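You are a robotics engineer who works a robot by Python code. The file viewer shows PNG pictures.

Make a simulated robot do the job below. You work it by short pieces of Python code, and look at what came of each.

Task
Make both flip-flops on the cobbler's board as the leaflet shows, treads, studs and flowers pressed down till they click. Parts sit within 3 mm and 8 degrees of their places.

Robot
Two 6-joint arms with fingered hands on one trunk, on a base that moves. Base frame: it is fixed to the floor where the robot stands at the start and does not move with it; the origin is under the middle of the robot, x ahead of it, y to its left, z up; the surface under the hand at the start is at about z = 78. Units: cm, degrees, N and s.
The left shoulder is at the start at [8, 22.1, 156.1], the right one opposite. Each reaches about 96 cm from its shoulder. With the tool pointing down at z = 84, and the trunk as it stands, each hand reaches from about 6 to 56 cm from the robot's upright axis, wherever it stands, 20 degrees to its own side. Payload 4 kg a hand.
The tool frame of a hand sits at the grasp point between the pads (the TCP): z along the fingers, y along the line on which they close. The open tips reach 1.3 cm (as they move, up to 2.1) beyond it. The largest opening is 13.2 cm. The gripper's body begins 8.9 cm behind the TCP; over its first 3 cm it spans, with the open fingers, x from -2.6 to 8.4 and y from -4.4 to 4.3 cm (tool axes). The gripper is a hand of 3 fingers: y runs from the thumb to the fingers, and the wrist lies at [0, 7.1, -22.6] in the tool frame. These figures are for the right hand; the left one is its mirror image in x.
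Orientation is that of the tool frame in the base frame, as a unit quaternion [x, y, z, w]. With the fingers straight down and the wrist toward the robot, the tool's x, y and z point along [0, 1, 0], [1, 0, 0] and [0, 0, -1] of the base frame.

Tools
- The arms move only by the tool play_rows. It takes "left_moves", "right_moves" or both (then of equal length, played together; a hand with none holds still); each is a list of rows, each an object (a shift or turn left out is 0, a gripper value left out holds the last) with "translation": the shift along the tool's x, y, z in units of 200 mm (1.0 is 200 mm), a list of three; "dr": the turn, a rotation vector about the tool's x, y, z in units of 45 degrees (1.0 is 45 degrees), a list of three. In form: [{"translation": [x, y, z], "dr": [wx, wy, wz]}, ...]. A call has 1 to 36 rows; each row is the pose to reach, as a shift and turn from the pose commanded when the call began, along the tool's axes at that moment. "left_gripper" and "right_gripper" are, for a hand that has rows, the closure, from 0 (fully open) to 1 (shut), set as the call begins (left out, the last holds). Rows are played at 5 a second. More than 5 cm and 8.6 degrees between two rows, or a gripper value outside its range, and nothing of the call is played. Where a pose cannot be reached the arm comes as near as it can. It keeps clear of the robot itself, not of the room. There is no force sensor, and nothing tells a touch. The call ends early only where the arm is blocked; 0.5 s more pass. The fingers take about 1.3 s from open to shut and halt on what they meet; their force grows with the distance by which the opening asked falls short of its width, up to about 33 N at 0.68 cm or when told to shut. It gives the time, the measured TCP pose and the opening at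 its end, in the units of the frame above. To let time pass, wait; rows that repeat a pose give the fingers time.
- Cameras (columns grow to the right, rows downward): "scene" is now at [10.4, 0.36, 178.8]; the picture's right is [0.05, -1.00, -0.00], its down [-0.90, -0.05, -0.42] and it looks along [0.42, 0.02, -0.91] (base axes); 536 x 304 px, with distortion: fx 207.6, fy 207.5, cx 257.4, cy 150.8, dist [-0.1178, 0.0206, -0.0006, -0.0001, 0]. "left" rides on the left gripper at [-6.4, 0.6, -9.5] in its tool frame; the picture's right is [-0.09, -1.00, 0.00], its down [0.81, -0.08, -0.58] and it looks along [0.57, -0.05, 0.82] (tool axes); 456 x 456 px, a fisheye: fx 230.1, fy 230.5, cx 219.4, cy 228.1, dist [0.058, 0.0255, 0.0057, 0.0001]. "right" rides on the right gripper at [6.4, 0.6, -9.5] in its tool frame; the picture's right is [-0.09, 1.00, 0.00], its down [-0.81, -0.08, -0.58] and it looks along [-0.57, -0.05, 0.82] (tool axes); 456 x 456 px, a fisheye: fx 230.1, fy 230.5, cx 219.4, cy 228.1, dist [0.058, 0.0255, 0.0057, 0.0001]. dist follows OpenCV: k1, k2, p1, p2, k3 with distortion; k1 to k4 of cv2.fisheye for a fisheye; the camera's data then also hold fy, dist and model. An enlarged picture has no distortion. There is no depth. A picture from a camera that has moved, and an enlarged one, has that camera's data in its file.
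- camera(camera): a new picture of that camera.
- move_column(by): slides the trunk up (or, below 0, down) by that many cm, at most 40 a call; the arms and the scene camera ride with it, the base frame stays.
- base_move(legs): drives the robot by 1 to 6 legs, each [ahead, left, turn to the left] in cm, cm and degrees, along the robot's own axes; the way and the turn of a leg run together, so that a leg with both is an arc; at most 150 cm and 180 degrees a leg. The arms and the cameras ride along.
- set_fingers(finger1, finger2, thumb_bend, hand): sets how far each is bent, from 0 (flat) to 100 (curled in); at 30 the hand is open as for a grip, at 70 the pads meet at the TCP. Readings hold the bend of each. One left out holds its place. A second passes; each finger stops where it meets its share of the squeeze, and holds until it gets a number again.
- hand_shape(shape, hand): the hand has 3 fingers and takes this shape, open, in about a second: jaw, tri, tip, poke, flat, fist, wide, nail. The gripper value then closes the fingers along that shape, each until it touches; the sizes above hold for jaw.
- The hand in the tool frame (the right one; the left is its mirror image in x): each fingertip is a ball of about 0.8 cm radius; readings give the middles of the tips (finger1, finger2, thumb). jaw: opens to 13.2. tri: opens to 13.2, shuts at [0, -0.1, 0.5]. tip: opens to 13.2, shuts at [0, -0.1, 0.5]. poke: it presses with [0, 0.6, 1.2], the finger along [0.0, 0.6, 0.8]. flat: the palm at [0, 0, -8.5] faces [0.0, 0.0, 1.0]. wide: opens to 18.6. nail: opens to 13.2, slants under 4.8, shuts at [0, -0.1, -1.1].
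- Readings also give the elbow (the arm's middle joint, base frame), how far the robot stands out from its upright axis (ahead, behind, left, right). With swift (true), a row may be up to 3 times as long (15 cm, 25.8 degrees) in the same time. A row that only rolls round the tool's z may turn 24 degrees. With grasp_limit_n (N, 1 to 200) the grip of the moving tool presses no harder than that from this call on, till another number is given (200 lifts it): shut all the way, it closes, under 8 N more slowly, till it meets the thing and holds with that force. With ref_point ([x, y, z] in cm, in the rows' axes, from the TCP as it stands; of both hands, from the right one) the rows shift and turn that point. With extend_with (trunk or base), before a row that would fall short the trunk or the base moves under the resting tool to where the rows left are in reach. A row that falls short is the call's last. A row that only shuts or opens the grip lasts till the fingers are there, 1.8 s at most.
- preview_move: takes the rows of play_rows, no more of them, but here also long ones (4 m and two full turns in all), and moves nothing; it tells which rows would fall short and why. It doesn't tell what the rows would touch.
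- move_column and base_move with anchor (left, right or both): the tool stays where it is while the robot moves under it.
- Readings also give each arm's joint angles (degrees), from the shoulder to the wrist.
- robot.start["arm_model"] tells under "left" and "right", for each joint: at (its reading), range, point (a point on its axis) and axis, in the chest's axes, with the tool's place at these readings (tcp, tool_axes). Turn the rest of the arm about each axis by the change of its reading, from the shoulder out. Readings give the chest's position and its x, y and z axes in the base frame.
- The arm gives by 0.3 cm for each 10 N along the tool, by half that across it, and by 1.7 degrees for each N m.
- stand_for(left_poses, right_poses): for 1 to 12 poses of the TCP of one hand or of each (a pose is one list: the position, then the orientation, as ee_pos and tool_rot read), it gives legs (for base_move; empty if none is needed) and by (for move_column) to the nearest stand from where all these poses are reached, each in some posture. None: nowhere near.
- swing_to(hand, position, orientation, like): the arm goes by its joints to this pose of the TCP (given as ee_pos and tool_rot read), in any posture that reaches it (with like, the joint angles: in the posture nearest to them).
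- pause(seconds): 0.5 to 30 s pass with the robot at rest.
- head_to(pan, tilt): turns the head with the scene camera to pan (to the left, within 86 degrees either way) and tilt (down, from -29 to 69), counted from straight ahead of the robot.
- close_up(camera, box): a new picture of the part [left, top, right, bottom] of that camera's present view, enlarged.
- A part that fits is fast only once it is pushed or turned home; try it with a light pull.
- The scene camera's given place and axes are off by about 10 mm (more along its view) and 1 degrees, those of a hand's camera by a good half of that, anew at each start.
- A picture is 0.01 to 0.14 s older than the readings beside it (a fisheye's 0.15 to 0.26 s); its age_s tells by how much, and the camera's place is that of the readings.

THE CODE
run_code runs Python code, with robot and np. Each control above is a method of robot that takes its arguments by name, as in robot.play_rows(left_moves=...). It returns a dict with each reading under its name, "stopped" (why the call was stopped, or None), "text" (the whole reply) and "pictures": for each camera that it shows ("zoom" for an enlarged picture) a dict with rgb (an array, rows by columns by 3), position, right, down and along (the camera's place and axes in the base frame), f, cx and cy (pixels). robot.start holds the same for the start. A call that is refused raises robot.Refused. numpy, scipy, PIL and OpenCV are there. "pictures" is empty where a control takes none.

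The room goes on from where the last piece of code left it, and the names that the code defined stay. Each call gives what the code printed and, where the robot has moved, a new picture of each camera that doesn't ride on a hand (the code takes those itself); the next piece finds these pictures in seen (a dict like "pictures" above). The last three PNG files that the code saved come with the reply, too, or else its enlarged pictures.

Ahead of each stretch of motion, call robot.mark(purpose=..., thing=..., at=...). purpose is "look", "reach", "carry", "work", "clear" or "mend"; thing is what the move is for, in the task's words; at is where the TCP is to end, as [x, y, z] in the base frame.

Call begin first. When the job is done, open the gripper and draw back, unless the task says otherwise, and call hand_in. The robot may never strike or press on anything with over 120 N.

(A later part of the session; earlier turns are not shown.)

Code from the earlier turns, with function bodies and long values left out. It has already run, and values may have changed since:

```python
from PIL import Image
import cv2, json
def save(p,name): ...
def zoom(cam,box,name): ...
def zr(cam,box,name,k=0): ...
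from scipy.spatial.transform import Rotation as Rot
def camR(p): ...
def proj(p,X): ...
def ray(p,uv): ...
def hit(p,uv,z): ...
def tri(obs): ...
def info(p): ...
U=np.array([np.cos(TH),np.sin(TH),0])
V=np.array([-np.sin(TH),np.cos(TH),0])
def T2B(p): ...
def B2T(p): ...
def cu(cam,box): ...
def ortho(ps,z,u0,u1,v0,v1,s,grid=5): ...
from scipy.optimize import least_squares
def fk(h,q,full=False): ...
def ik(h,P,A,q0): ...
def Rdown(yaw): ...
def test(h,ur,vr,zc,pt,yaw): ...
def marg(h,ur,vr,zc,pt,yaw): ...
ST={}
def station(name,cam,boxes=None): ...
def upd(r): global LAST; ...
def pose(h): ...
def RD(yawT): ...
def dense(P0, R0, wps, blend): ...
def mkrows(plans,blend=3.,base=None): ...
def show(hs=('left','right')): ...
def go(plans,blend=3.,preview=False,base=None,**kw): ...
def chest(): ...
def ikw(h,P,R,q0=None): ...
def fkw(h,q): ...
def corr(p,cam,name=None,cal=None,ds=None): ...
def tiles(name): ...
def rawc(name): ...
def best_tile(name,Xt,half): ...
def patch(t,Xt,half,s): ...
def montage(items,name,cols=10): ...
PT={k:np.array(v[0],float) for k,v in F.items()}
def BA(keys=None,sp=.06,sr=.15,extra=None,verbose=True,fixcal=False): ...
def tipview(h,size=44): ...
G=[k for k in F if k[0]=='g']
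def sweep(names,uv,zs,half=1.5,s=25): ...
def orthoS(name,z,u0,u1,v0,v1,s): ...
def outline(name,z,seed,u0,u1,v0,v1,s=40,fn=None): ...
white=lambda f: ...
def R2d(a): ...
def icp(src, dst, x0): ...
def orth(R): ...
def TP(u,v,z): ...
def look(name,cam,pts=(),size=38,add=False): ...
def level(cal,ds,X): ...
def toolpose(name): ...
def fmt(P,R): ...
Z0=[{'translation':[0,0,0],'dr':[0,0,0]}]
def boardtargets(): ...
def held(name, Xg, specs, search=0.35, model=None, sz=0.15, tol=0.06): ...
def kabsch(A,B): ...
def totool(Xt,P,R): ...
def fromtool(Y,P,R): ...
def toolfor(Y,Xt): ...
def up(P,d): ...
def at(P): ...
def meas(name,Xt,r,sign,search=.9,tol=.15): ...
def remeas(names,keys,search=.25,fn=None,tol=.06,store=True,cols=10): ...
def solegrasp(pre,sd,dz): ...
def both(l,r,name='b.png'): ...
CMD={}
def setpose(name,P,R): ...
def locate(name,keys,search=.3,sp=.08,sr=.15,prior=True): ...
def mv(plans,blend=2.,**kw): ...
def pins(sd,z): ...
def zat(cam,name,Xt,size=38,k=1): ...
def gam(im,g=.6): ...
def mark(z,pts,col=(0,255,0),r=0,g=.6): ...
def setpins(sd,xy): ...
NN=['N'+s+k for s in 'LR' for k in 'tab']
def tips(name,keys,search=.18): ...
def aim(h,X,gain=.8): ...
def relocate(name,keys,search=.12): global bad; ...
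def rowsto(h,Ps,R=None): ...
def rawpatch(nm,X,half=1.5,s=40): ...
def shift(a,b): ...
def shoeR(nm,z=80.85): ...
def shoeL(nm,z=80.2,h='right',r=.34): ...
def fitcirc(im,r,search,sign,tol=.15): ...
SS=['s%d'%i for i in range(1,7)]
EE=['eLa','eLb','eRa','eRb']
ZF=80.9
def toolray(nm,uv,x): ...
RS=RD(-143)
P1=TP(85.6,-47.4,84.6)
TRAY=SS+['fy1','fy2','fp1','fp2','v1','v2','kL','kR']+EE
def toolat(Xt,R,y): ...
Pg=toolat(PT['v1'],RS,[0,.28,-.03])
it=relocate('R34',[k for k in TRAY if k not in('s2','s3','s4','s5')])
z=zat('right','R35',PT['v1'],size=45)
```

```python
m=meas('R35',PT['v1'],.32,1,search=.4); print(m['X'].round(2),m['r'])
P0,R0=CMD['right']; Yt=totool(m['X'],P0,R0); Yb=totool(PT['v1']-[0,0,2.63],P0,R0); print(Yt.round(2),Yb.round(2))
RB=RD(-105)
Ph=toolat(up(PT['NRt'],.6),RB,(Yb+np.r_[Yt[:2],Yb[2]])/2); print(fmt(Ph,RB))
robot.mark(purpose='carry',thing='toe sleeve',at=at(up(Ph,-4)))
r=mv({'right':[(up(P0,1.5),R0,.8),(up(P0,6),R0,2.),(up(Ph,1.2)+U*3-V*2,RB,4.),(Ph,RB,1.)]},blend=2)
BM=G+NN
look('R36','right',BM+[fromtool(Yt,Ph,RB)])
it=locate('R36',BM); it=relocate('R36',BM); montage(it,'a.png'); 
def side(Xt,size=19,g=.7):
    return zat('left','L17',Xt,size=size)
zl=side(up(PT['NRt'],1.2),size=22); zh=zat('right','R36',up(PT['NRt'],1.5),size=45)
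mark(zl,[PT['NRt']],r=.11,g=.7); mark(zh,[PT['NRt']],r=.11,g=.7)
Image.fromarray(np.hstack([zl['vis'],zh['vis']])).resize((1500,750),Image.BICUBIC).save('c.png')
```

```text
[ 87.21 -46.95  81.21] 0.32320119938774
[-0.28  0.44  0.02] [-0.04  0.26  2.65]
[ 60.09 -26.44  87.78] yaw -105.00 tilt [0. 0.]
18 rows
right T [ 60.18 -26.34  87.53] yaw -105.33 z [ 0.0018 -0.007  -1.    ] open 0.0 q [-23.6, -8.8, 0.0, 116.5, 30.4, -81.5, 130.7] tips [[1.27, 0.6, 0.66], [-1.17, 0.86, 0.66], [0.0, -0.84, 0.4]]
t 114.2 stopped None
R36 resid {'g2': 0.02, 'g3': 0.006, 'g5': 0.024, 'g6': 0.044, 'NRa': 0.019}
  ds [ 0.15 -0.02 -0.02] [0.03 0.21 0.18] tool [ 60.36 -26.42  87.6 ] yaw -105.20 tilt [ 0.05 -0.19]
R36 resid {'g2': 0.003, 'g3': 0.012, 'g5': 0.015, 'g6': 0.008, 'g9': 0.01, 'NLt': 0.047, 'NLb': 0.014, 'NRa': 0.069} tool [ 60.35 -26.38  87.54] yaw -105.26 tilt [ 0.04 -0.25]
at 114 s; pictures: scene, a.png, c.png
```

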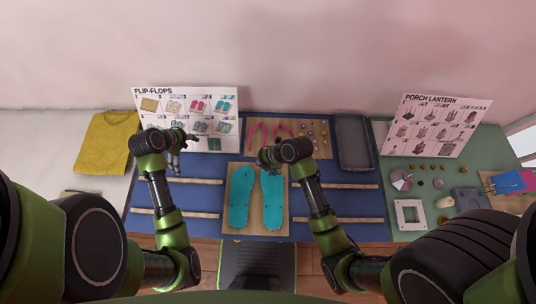

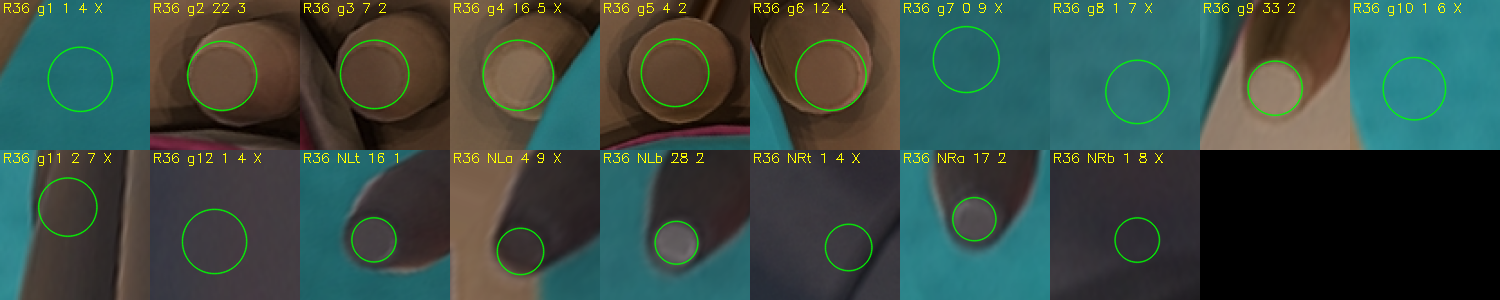

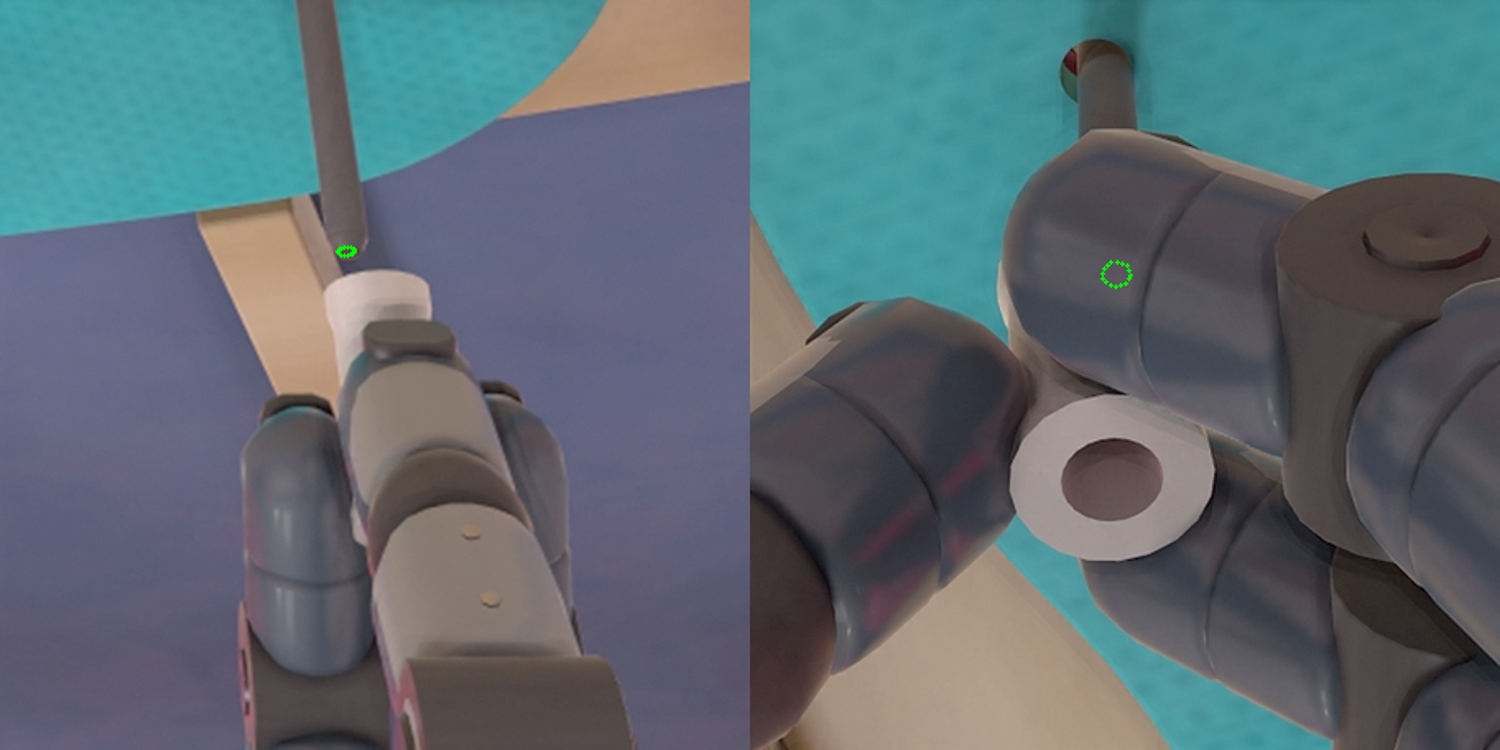

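```python
def ring(C,ax,r,n=72):
    ax=np.array(ax,float)/np.linalg.norm(ax); a=np.cross(ax,[0,1,0]); a/=np.linalg.norm(a); b=np.cross(ax,a); t=np.linspace(0,2*np.pi,n,endpoint=False)
    return np.array(C)+r*(np.cos(t)[:,None]*a+np.sin(t)[:,None]*b)
def ringdist(z,uv,C,ax,r):
    q=proj(z,T2B(ring(C,ax,r,360))); d=np.linalg.norm(q-uv,axis=1); i=d.argmin(); t=q[(i+1)%360]-q[i-1]; t/=np.linalg.norm(t)
    return ((uv-q[i])@[t[1],-t[0]])*np.linalg.norm(T2B(C)-z['position'])/z['f']
def draw(z,pts,col=(255,255,0),k=750/456):
    if 'big' not in z: z['big']=cv2.resize(gam(z['rgb'],.7),None,fx=k,fy=k,interpolation=cv2.INTER_CUBIC)
    for q in proj(z,T2B(pts)): cv2.circle(z['big'],(int(round((q[0]+.5)*k-.5)),int(round((q[1]+.5)*k-.5))),1,col,-1)
    return z['big']
def px(*a,k=750/456): return (np.array(a,float)+.5)/k-.5
def drawpin(z,key):
    T=PT[key]
    draw(z,ring(T,[0,0,1],.11,10),(0,255,0))
    for h in(.35,T[2]-ZF): draw(z,ring(up(T,-h),[0,0,1],.25,16),(0,255,0))
def fitsleeve(topray,rims,B0,T0):
    def un(x):
        ax=np.r_[x[3:5],1]; ax/=np.linalg.norm(ax); return x[:3],ax
    def f(x):
        B,ax=un(x); T=B+2.63*ax
        return np.r_[np.cross(T2B(T)-topray[0],topray[1])/.02,[ringdist(z,uv,B+h*ax,ax,r)/.03 for z,uv,h,r in rims],(T[2]-T0[2])/.08,(B-B0)/.5]
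    d=T0-B0; r=least_squares(f,np.r_[B0,d[:2]/d[2]]); B,ax=un(r.x); print('B',B.round(2),'T',(B+2.63*ax).round(2),'lean',np.degrees(ax[:2]).round(1),'res',r.fun.round(1)); return B,ax
T0=fromtool(Yt,*CMD['right']); B0=fromtool(Yb,*CMD['right'])
m=meas('R36',T0,.32,1,search=.3); p=rawc('R36'); topray=(p['position'],camR(p)@m['d'])
B,ax=fitsleeve(topray,[(zl,px(324,292),0,.65),(zl,px(431,286),0,.65),(zl,px(377,269),0,.65),(zh,px(247,280),0,.65)],B0,T0)
for z in(zl,zh): z.pop('big',None); drawpin(z,'NRt'); draw(z,ring(B,ax,.65,36)); draw(z,ring(B+2.63*ax,ax,.65,36))
Image.fromarray(np.hstack([zl['big'],zh['big']])).save('c.png'); print(PT['NRt'])
```

```text
B [ 60.2  -26.59  85.09] T [ 60.19 -26.75  87.72] lean [-0.1 -3.6] res [ 0.2 -0.  -0.1 -0.9 -0.8  0.7 -0.1  2.5 -0.1  0.1  0.4]
[ 59.84919686 -26.73161999  84.53      ]
at 114 s; pictures: c.png
```

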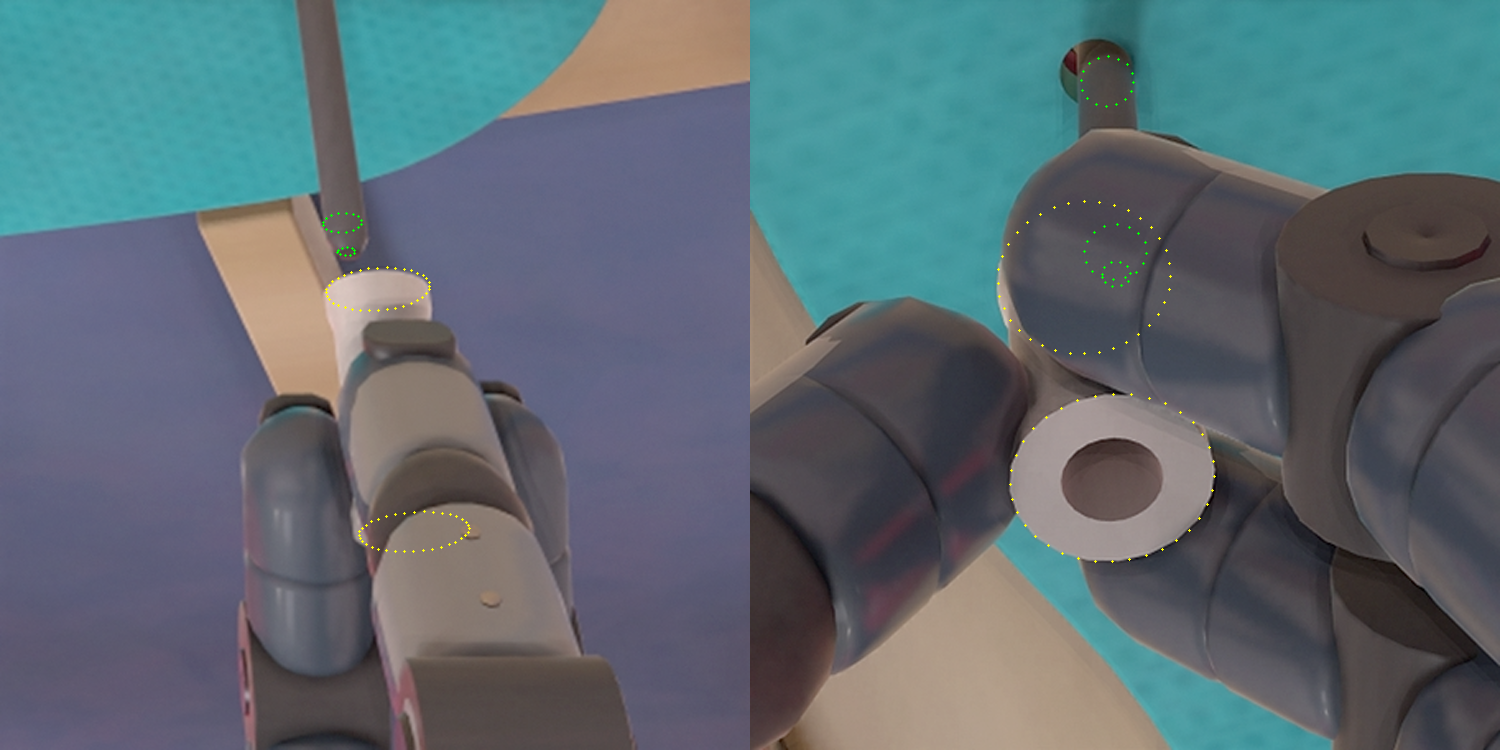

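```python
def upright(h,B,ax,Bt,gain=1.):
    P,R=CMD[h]; axb=T2B(ax); w=np.cross(axb,[0,0,1.]); Q=Rot.from_rotvec(w/max(np.linalg.norm(w),1e-9)*np.arcsin(np.linalg.norm(w))).as_matrix()
    Bt=np.array(Bt,float); Bt[:2]=B[:2]+gain*(Bt[:2]-B[:2])
    return T2B(Bt)+Q@(P-T2B(B)),Q@R
ax=np.array([-.025,-.062,1]); ax/=np.linalg.norm(ax); B=np.array([60.17,-26.59,85.0])
P1,R1=upright('right',B,ax,np.r_[PT['NRt'][:2],84.85],.85); print(fmt(P1,R1))
Yb=totool(B,*CMD['right']); Yt=totool(B+2.63*ax,*CMD['right'])
r=mv({'right':[(P1,R1,.25),(up(P1,-.35),R1,.25)]},blend=.05)
def sleeveview(nm,key):
    T0=fromtool(Yt,*CMD['right']); look(nm,'right',BM+[T0]); locate(nm,BM); relocate(nm,BM)
    T0=fromtool(Yt,*CMD['right']); B0=fromtool(Yb,*CMD['right']); print(B0.round(2),T0.round(2),PT[key].round(2))
    zl=side(up(PT[key],.6),size=22); zh=zat('right',nm,up(PT[key],1.),size=45)
    for z in(zl,zh): drawpin(z,key); draw(z,ring(B0,T0-B0,.65,24)); draw(z,ring(T0,T0-B0,.65,24))
    Image.fromarray(np.hstack([zl['big'],zh['big']])).save('c.png'); return zl,zh
zl,zh=sleeveview('R37','NRt')
```

```text
[ 60.14 -26.35  87.37] yaw -105.25 tilt [-1.39 -3.79]
5 rows
right T [ 60.08 -26.31  86.89] yaw -105.31 z [-0.0258 -0.0608 -0.9978] open 0.0 q [-25.5, -7.5, 0.0, 114.9, 27.3, -83.0, 132.9] tips [[1.27, 0.6, 0.66], [-1.17, 0.86, 0.66], [0.0, -0.84, 0.4]]
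t 115.5 stopped None
R37 resid {'g2': 0.015, 'g3': 0.021, 'g4': 0.011, 'g5': 0.03, 'g6': 0.051, 'g9': 0.008, 'NLt': 0.025, 'NLb': 0.014, 'NRa': 0.058}
  ds [0.09 0.03 0.04] [-0.22  0.06  0.09] tool [ 60.11 -26.28  87.11] yaw -105.22 tilt [-1.45 -3.64]
R37 resid {'g2': 0.01, 'g3': 0.016, 'g4': 0.019, 'g5': 0.022, 'g9': 0.006, 'NLt': 0.026, 'NLb': 0.009, 'NRa': 0.059} tool [ 60.1  -26.28  87.11] yaw -105.25 tilt [-1.45 -3.7 ]
[ 59.85 -26.63  84.6 ] [ 59.86 -26.64  87.23] [ 59.85 -26.73  84.53]
at 116 s; pictures: scene, c.png
```

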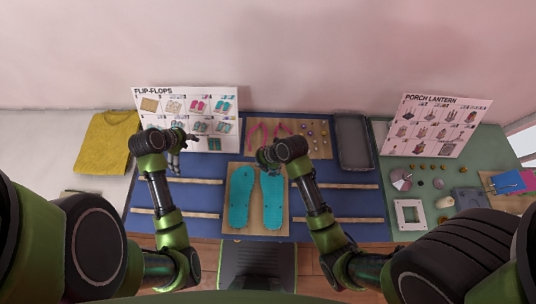

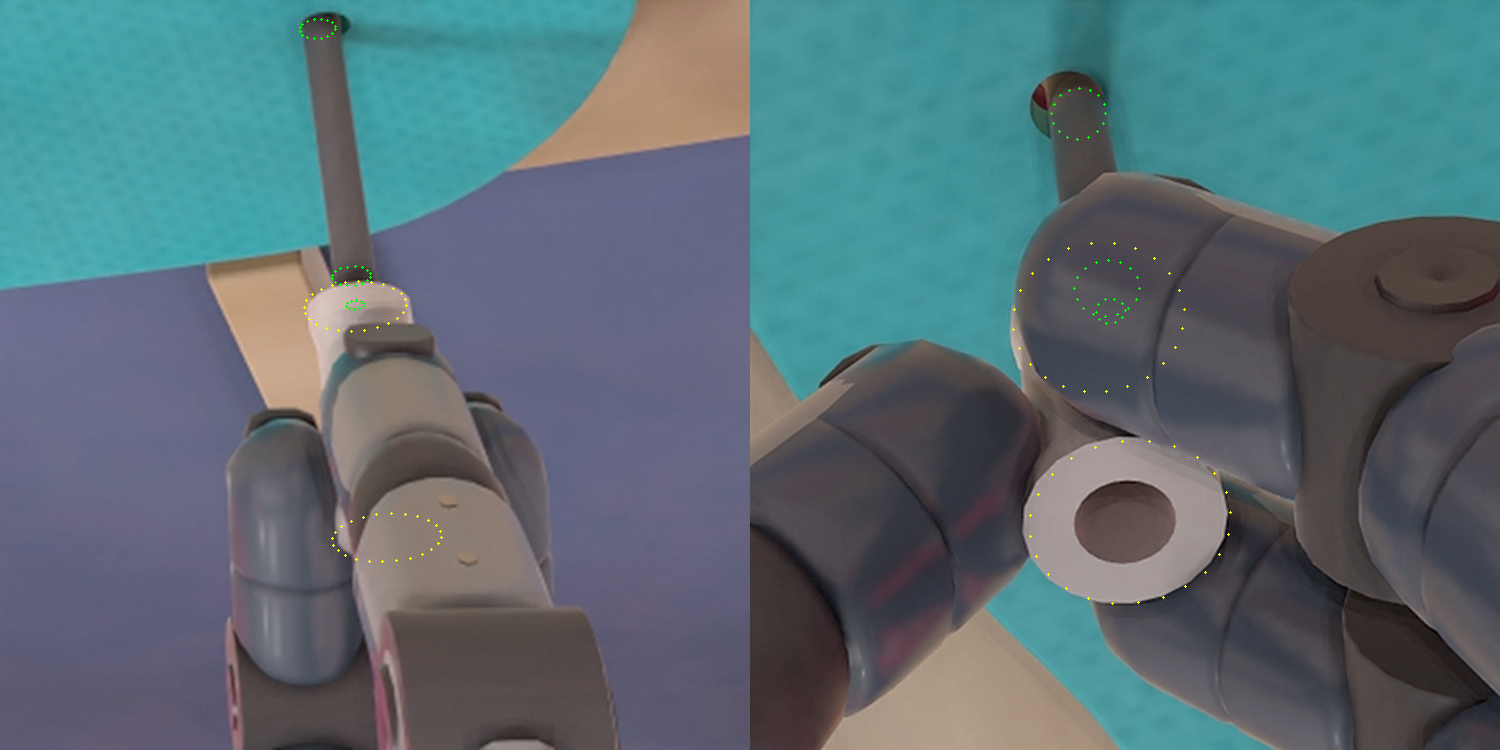

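```python
P0,R0=CMD['right']; P1=P0-V*.1
r=mv({'right':[(up(P1,-.1),R0,.2),(up(P1,-.9),R0,.4),(up(P1,-3.4),R0,.8)]},blend=.05)
zl,zh=sleeveview('R38','NRt')
```

```text
8 rows
right T [ 59.99 -26.35  83.57] yaw -105.31 z [-0.0258 -0.0608 -0.9978] open 0.0 q [-25.4, -8.3, 0.0, 109.9, 27.8, -78.0, 130.1] tips [[1.27, 0.6, 0.66], [-1.17, 0.86, 0.66], [0.0, -0.84, 0.4]]
t 117.5 stopped None
R38 resid {'g2': 0.012, 'g3': 0.011, 'g4': 0.039, 'g5': 0.019, 'g6': 0.047, 'g9': 0.005, 'NLt': 0.044, 'NLb': 0.025, 'NRt': 0.014, 'NRa': 0.035}
  ds [ 0.11 -0.02  0.16] [-0.19  0.09 -0.07] tool [ 60.07 -26.39  83.82] yaw -105.28 tilt [-1.49 -3.55]
R38 resid {'g2': 0.011, 'g3': 0.003, 'g4': 0.042, 'g5': 0.009, 'g6': 0.036, 'g9': 0.008, 'NLt': 0.047, 'NLb': 0.02, 'NRt': 0.015, 'NRa': 0.044} tool [ 60.06 -26.38  83.81] yaw -105.30 tilt [-1.49 -3.52]
[ 59.81 -26.73  81.29] [ 59.82 -26.75  83.92] [ 59.85 -26.73  84.53]
at 117 s; pictures: scene, c.png
```

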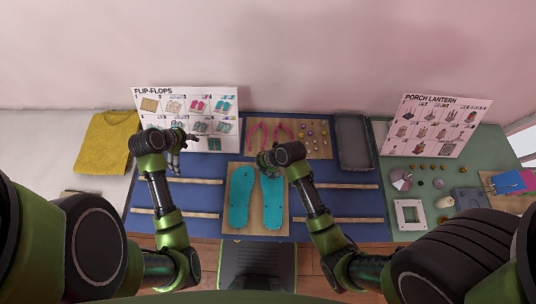

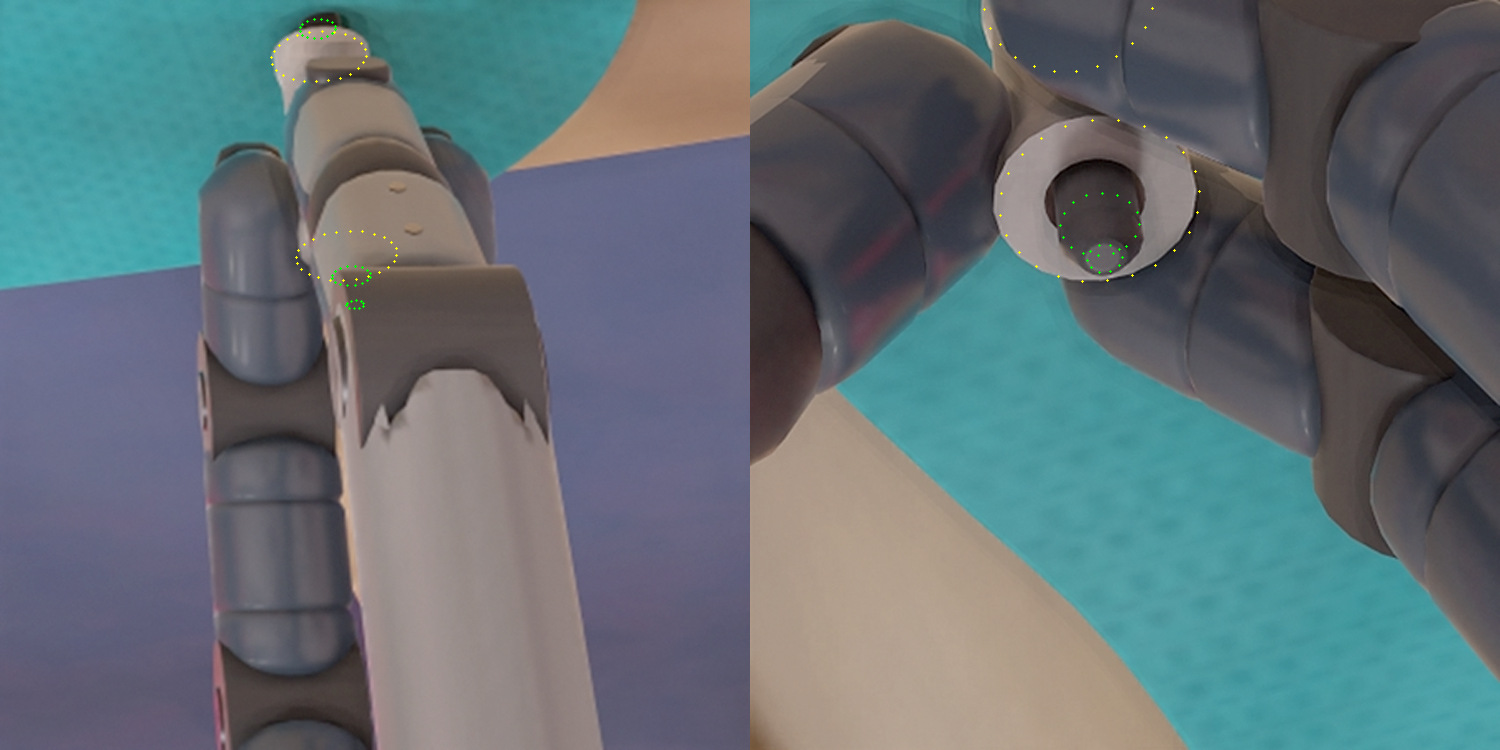

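```python
robot.mark(purpose='clear',thing='toe sleeve',at=at(up(CMD['right'][0],3)))
r=upd(robot.play_rows(right_moves=Z0,right_gripper=.76)); show(['right'])
P0,R0=CMD['right']
Pg=toolat(PT['v2'],RS,[-.08,.42,-.03])
robot.mark(purpose='reach',thing='second toe sleeve',at=at(Pg))
r=mv({'right':[(up(P0,3.6),R0,2.),(up(Pg,4.2)-U*4+V*3,RS,4.),(up(Pg,2.4),RS,2.),(Pg,RS,.8)]},blend=1.5)
TRAY.remove('v1'); TK=[k for k in TRAY if k not in('s2','s3','s4','s5')]
look('R39','right',TRAY)
it=locate('R39',TK); it=relocate('R39',TK); montage(it,'a.png')
print(totool(PT['v2'],*CMD['right']).round(2))
z=zat('right','R39',PT['v2'],size=55); zl=side(up(PT['NRt'],-1.5),size=22)
Image.fromarray(np.hstack([gam(z['rgb'],.7),gam(zl['rgb'],.7)])).resize((1400,700),Image.BICUBIC).save('c.png')
```

```text
right T [ 59.99 -26.35  83.58] yaw -105.31 z [-0.0258 -0.0608 -0.9978] open 3.09 q [-25.4, -8.4, 0.0, 110.0, 27.8, -78.0, 130.1] tips [[1.22, 2.41, 0.53], [-1.15, 2.48, 0.5], [0.07, -2.52, 0.51]]
t 119.0 stopped None
18 rows
right T [ 88.12 -51.76  81.06] yaw -142.77 z [ 3.0e-04 -2.8e-03 -1.0e+00] open 3.09 q [10.6, 26.7, 0.0, 60.4, 32.9, -62.2, 122.3] tips [[1.22, 2.41, 0.53], [-1.15, 2.48, 0.5], [0.07, -2.52, 0.51]]
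t 123.1 stopped None
R39 resid {'s1': 0.015, 'fy1': 0.018, 'fp1': 0.011, 'v2': 0.012, 'kR': 0.007, 'eLa': 0.002, 'eLb': 0.007, 'eRa': 0.002, 'eRb': 0.008}
  ds [ 0.05 -0.26  0.05] [ 0.15 -0.07 -0.06] tool [ 88.02 -51.97  81.3 ] yaw -142.83 tilt [ 0.16 -0.05]
R39 resid {'s1': 0.013, 'fy1': 0.016, 'fp1': 0.011, 'v2': 0.012, 'kR': 0.004, 'eLa': 0.001, 'eLb': 0.005, 'eRa': 0.002, 'eRb': 0.008} tool [ 88.02 -51.98  81.31] yaw -142.83 tilt [ 0.19 -0.05]
[-0.12  0.56  0.1 ]
at 123 s; pictures: scene, a.png, c.png
```

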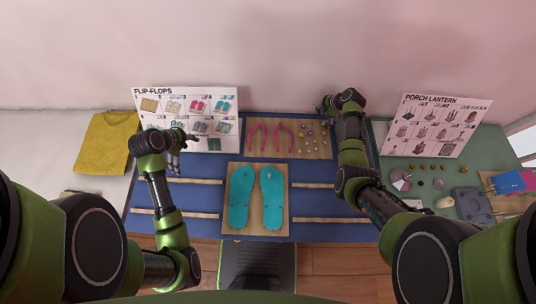

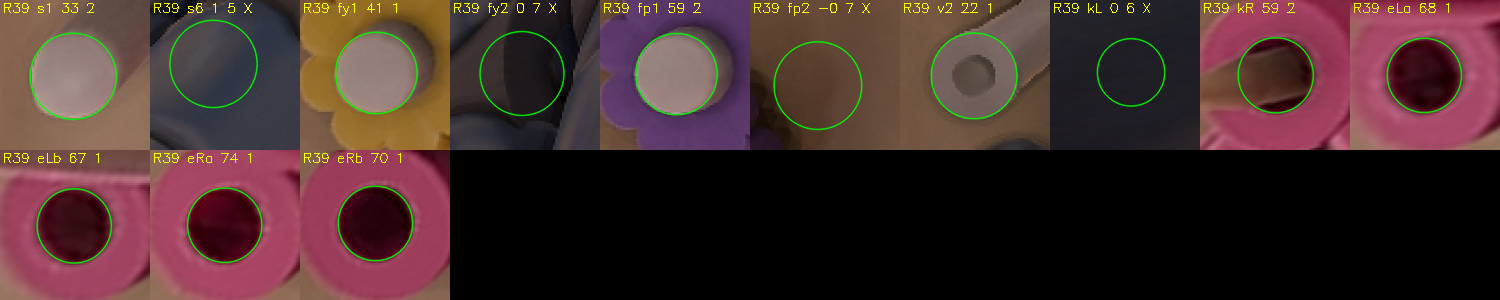

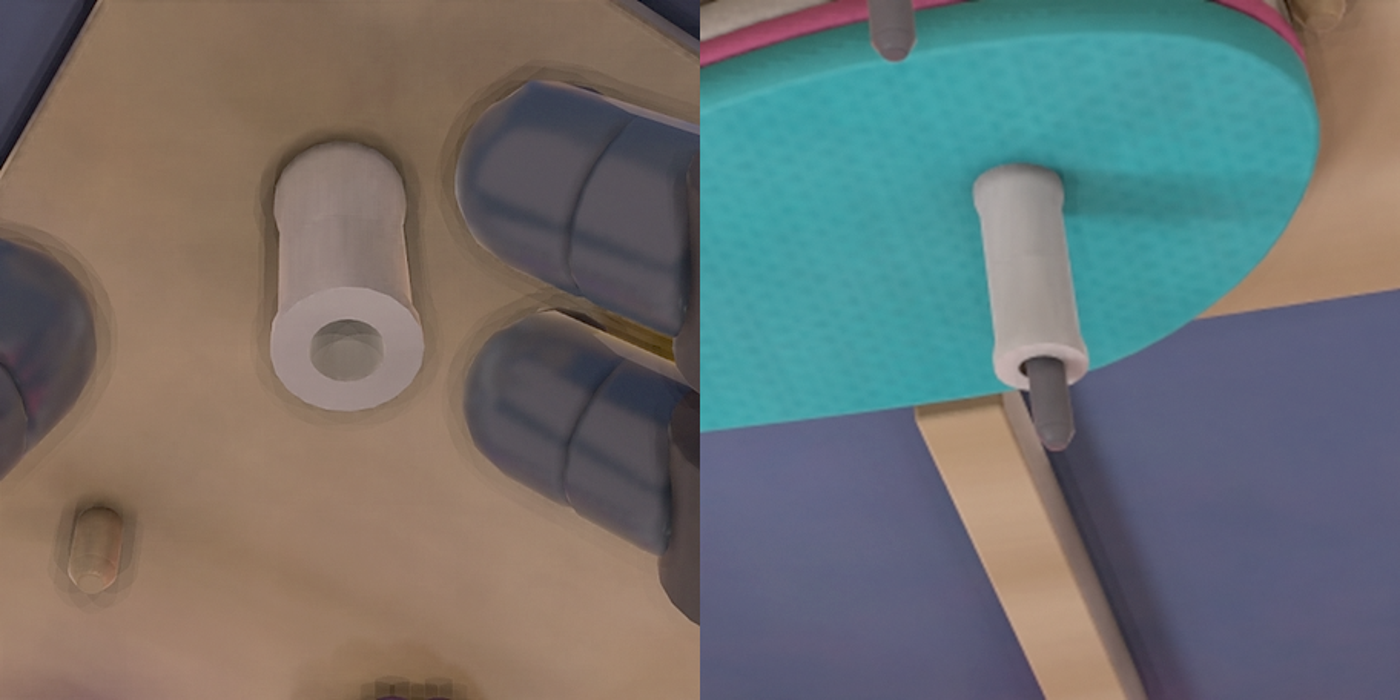

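```python
def grip(h,P,R,n=7,**kw):
    P0=CMD[h][0]; rows=rowsto(h,[P0+(P-P0)*min(1,s) for s in np.arange(1,n+1)/2.],R)
    r=upd(robot.play_rows(**{h+'_moves':rows},**kw)); CMD[h]=(P,R); show([h]); return r
P0,R0=CMD['right']; P1=P0+R0@np.array([-.04,.1,.08])
r=grip('right',P1,R0,n=7,right_gripper=1,grasp_limit_n=4)
look('R40','right',TRAY); locate('R40',TK[:-4]+EE)
m=meas('R40',PT['v2'],.32,1,search=.4); print(m['X'].round(2),m['r'])
P0,R0=CMD['right']; Yt=totool(m['X'],P0,R0); Yb=totool(PT['v2']-[0,0,2.63],P0,R0); print(Yt.round(2),Yb.round(2))
z=zat('right','R40',PT['v2'],size=45); Image.fromarray(gam(z['rgb'],.7)).resize((700,700),Image.BICUBIC).save('c.png')
```

```text
right T [ 87.96 -51.86  80.99] yaw -142.77 z [ 3.0e-04 -2.8e-03 -1.0e+00] open 0.0 q [10.7, 26.6, 0.0, 60.5, 32.9, -62.2, 122.2] tips [[1.24, 0.63, 0.46], [-1.16, 1.1, 0.59], [-0.02, -0.78, 0.39]]
t 125.4 stopped None
R40 resid {'s1': 0.013, 'fy1': 0.014, 'fp1': 0.014, 'v2': 0.186, 'eLa': 0.006, 'eLb': 0.003, 'eRa': 0.005, 'eRb': 0.009}
  ds [-0.07 -0.15  0.08] [ 0.15 -0.09  0.04] tool [ 87.91 -51.93  81.1 ] yaw -142.81 tilt [ 0.23 -0.07]
[ 87.32 -52.04  81.21] 0.30898375406696194
[-0.27  0.54 -0.12] [-0.02  0.51  2.51]
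at 125 s; pictures: scene, c.png
```

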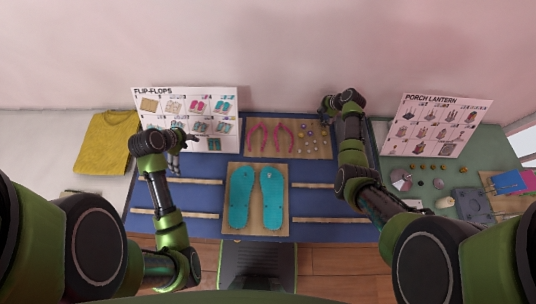

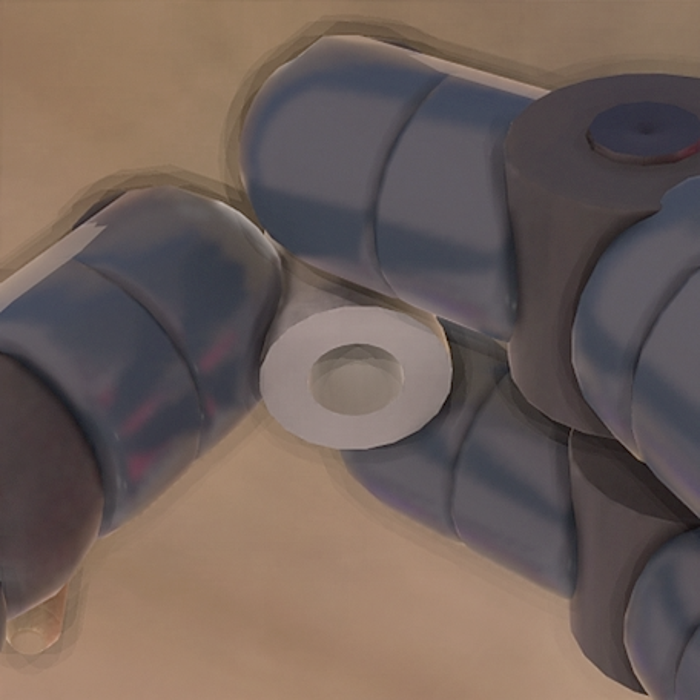

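```python
Yb=np.array([-.1,.51,2.43]); Yt=np.array([-.2,.54,-.2])
RB=RD(-100)
Ph=toolat(up(PT['NLt'],.45),RB,Yb); print(fmt(Ph,RB))
robot.mark(purpose='carry',thing='second toe sleeve',at=at(up(Ph,-4)))
r=mv({'right':[(up(P0,1.5),R0,.8),(up(P0,6.5),R0,2.),(up(Ph,1.2)+U*2.5-V*3,RB,4.),(up(Ph,.7)+U*.3-V*.4,RB,1.6),(Ph,RB,.5)]},blend=2)
zl,zh=sleeveview('R41','NLt')
a=zr('scene',[205,150,295,201],'a.png')
```

```text
[ 60.08 -16.52  87.39] yaw -100.00 tilt [0. 0.]
21 rows
right T [ 59.98 -16.59  87.41] yaw -99.92 z [-6.0e-04 -1.9e-03 -1.0e+00] open 0.0 q [-37.1, -1.0, 0.0, 108.2, 26.9, -77.5, 137.7] tips [[1.22, 0.68, 0.61], [-1.16, 1.1, 0.59], [-0.01, -0.72, 0.48]]
t 130.0 stopped None
R41 resid {'g2': 0.006, 'g3': 0.036, 'g4': 0.016, 'g5': 0.045, 'NLa': 0.012, 'NLb': 0.015, 'NRt': 0.004, 'NRb': 0.015}
  ds [ 0.29  0.03 -0.  ] [-0.08 -0.02  0.02] tool [ 60.13 -16.63  87.41] yaw -100.09 tilt [-0.17 -0.24]
R41 resid {'g2': 0.007, 'g3': 0.034, 'g4': 0.016, 'g5': 0.042, 'NLa': 0.013, 'NLb': 0.012, 'NRt': 0.005} tool [ 60.13 -16.63  87.4 ] yaw -100.10 tilt [-0.2  -0.21]
[ 59.94 -17.13  84.98] [ 59.84 -17.13  87.61] [ 59.89 -17.    84.51]
at 130 s; pictures: scene, c.png, a.png
```

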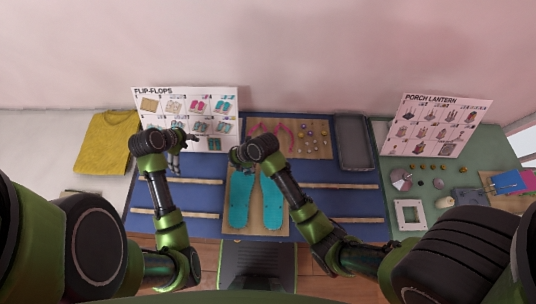

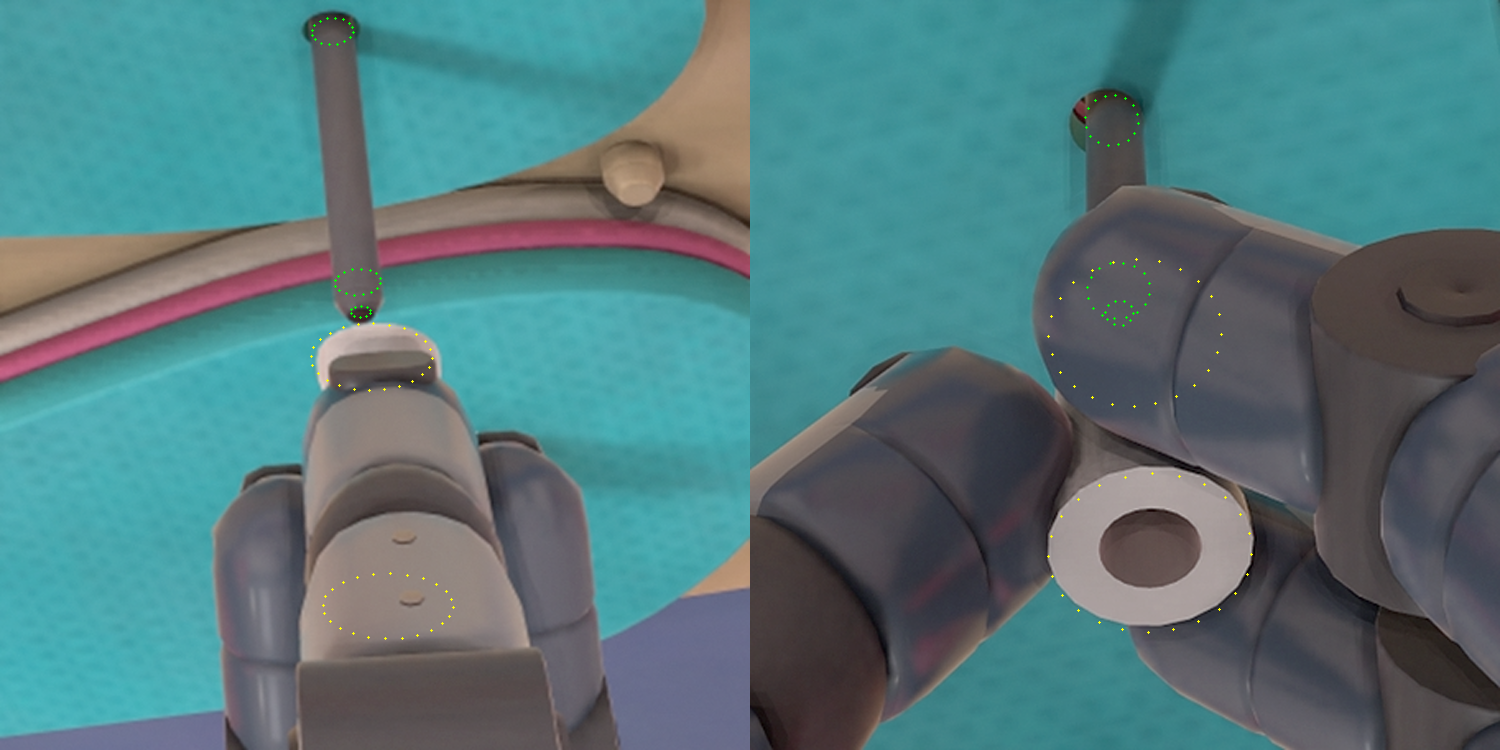

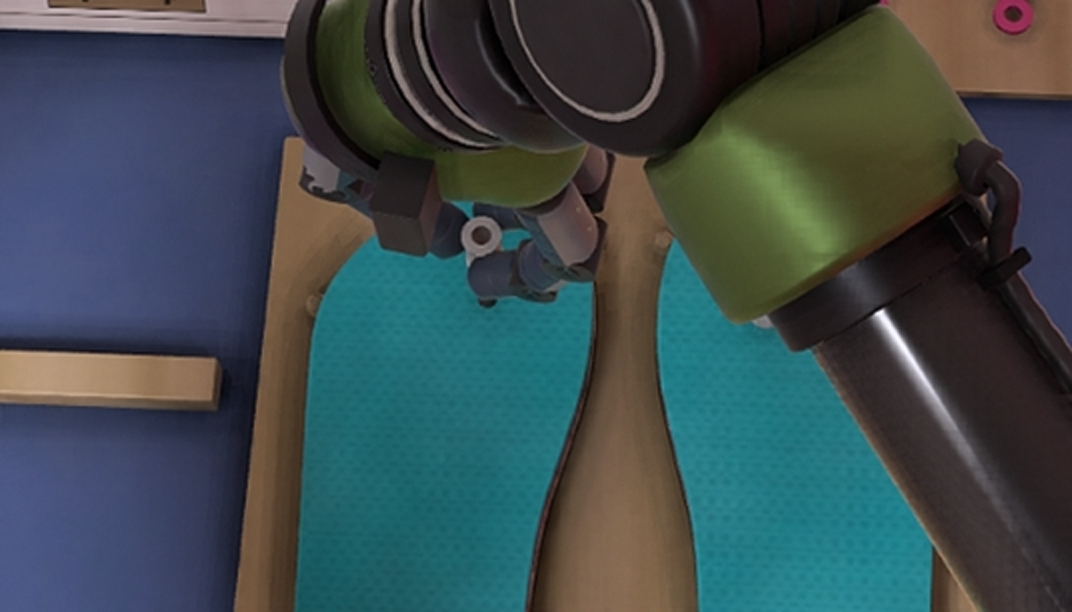

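```python
B=np.array([60.0,-17.13,84.97]); ax=np.array([-.035,0,1]); ax/=np.linalg.norm(ax)
Yb=totool(B,*CMD['right']); Yt=totool(B+2.63*ax,*CMD['right'])
P1,R1=upright('right',B,ax,[59.89,-17.02,84.8],.85); print(fmt(P1,R1))
r=mv({'right':[(P1,R1,.2),(up(P1,-.8),R1,.3),(up(P1,-3.6),R1,.8)]},blend=.05)
zl,zh=sleeveview('R42','NLt')
```

```text
[ 60.13 -16.54  87.23] yaw -100.08 tilt [-2.2  -0.21]
10 rows
right T [ 60.1  -16.38  83.58] yaw -100.02 z [-0.0366 -0.0035 -0.9993] open 0.0 q [-36.5, -0.5, 0.0, 101.4, 28.8, -73.5, 135.2] tips [[1.22, 0.68, 0.61], [-1.16, 1.1, 0.59], [-0.01, -0.72, 0.48]]
t 132.3 stopped None
R42 resid {'g2': 0.021, 'g3': 0.051, 'g4': 0.045, 'g5': 0.033, 'NLt': 0.025, 'NLa': 0.02, 'NLb': 0.019, 'NRt': 0.041, 'NRb': 0.032}
  ds [ 0.08 -0.12  0.07] [ 0.11  0.17 -0.09] tool [ 60.17 -16.48  83.75] yaw -100.07 tilt [-2.3  -0.07]
R42 resid {'g1': 0.025, 'g2': 0.022, 'g4': 0.044, 'g5': 0.032, 'NLt': 0.026, 'NLa': 0.01, 'NLb': 0.02, 'NRt': 0.04, 'NRb': 0.034} tool [ 60.17 -16.48  83.76] yaw -100.09 tilt [-2.3  -0.04]
[ 59.95 -16.97  81.33] [ 59.96 -16.97  83.96] [ 59.89 -17.    84.51]
at 132 s; pictures: scene, c.png
```

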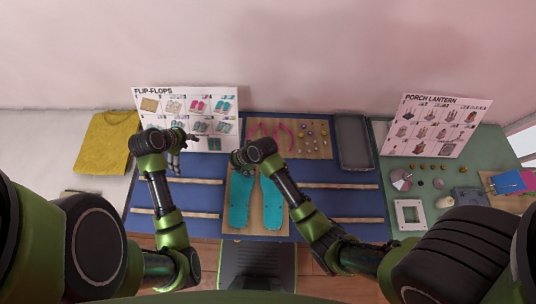

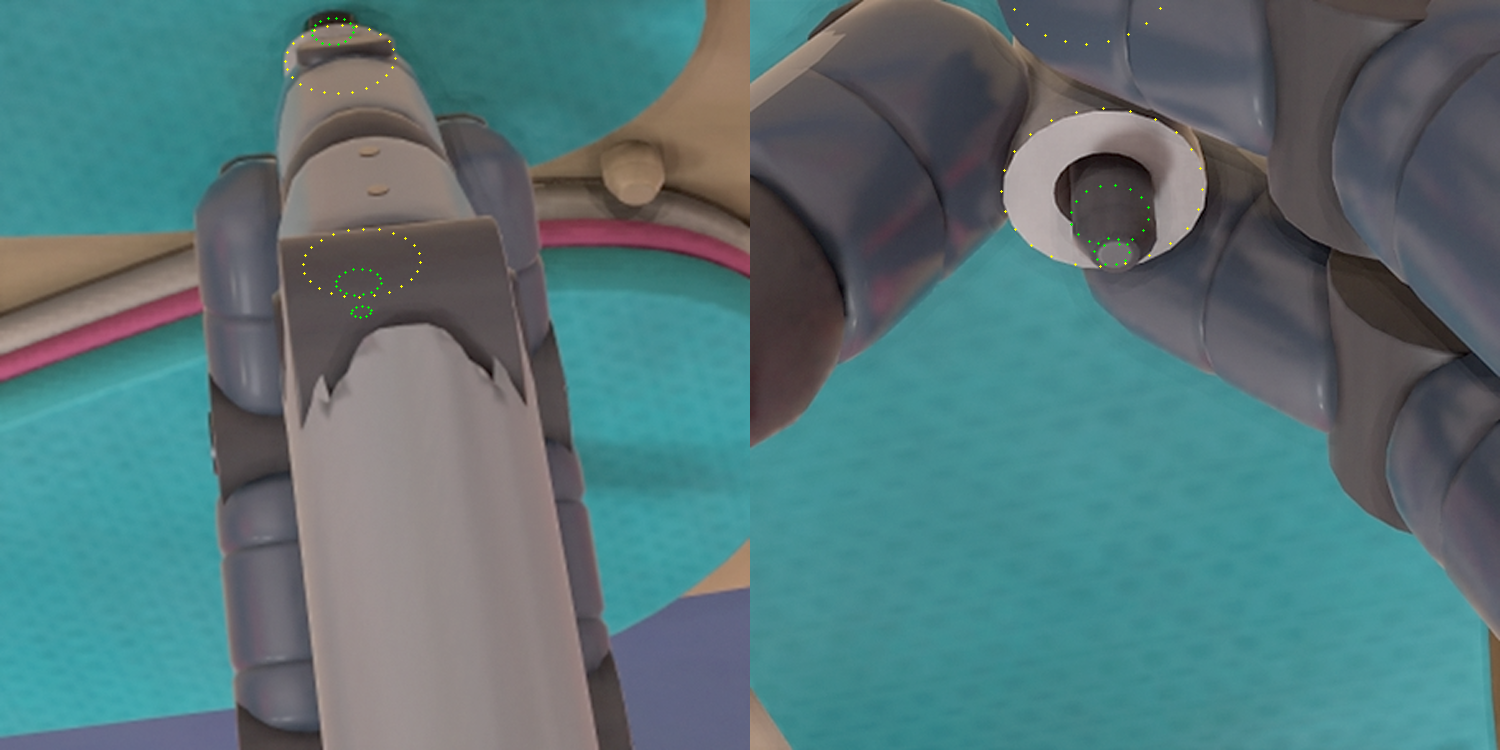

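```python
def sample(name,X):
    out=np.zeros(X.shape[:-1]+(3,),np.float32); have=np.zeros(X.shape[:-1],bool); Xb=T2B(X)
    for p in [rawc(name)]+sorted(tiles(name),key=lambda t:t['f']):
        c=(Xb.reshape(-1,3)[::997]-p['position'])@p['along']
        if c.min()<=0: continue
        u0=proj(p,Xb.reshape(-1,3)[::997]); H,W=p['rgb'].shape[:2]
        if not((u0[:,0]>-20)&(u0[:,1]>-20)&(u0[:,0]<W+20)&(u0[:,1]<H+20)).any(): continue
        uv=proj(p,Xb).astype(np.float32); ok=(uv[...,0]>1)&(uv[...,1]>1)&(uv[...,0]<W-2)&(uv[...,1]<H-2)
        w=cv2.remap(np.asarray(p['rgb']).astype(np.float32),uv[...,0],uv[...,1],cv2.INTER_LINEAR); out[ok]=w[ok]; have|=ok
    return out,have
def section(u,v0,v1,names,s=40):
    vs=np.arange(v1,v0,-1/s); zs=np.arange(83.5,78.4,-1/s); ZZ,VV=np.meshgrid(zs,vs,indexing='ij'); X=np.stack([np.full_like(ZZ,u),VV,ZZ],-1)
    free=np.zeros(ZZ.shape,int)
    for n in names:
        c,h=sample(n,X); R_,G_,B_=c[...,0],c[...,1],c[...,2]
        wood=(G_>1.12*B_)&(R_>1.15*G_)&(G_>45); blue=(B_>1.25*R_)&(B_>50)
        free+=(h&(wood|blue))
    im=np.repeat((255*np.clip(1-free/2.5,0,1)**2).astype(np.uint8)[...,None],3,-1)
    for v in np.arange(np.ceil(v0),v1):
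        for z in range(79,84): cv2.circle(im,(int((v1-v)*s),int((83.5-z)*s)),1,(0,255,0),-1)
        if v%2==0: cv2.putText(im,'%d'%v,(int((v1-v)*s)-12,200),0,.35,(255,255,0),1)
    for z in range(79,84): cv2.putText(im,'%d'%z,(0,int((83.5-z)*s)+4),0,.35,(255,255,0),1)
    cv2.putText(im,'u=%g'%u,(60,14),0,.5,(255,100,100),1)
    return im
names=['S1','S2','S4','L0','R31','R32','R0','R34','R39','R2']
ims=[section(u,-39,-15,names) for u in(75.5,77,78,79,80,81,83)]
Image.fromarray(np.vstack(ims)).save('a.png')
```

```text
at 132 s; pictures: a.png
```

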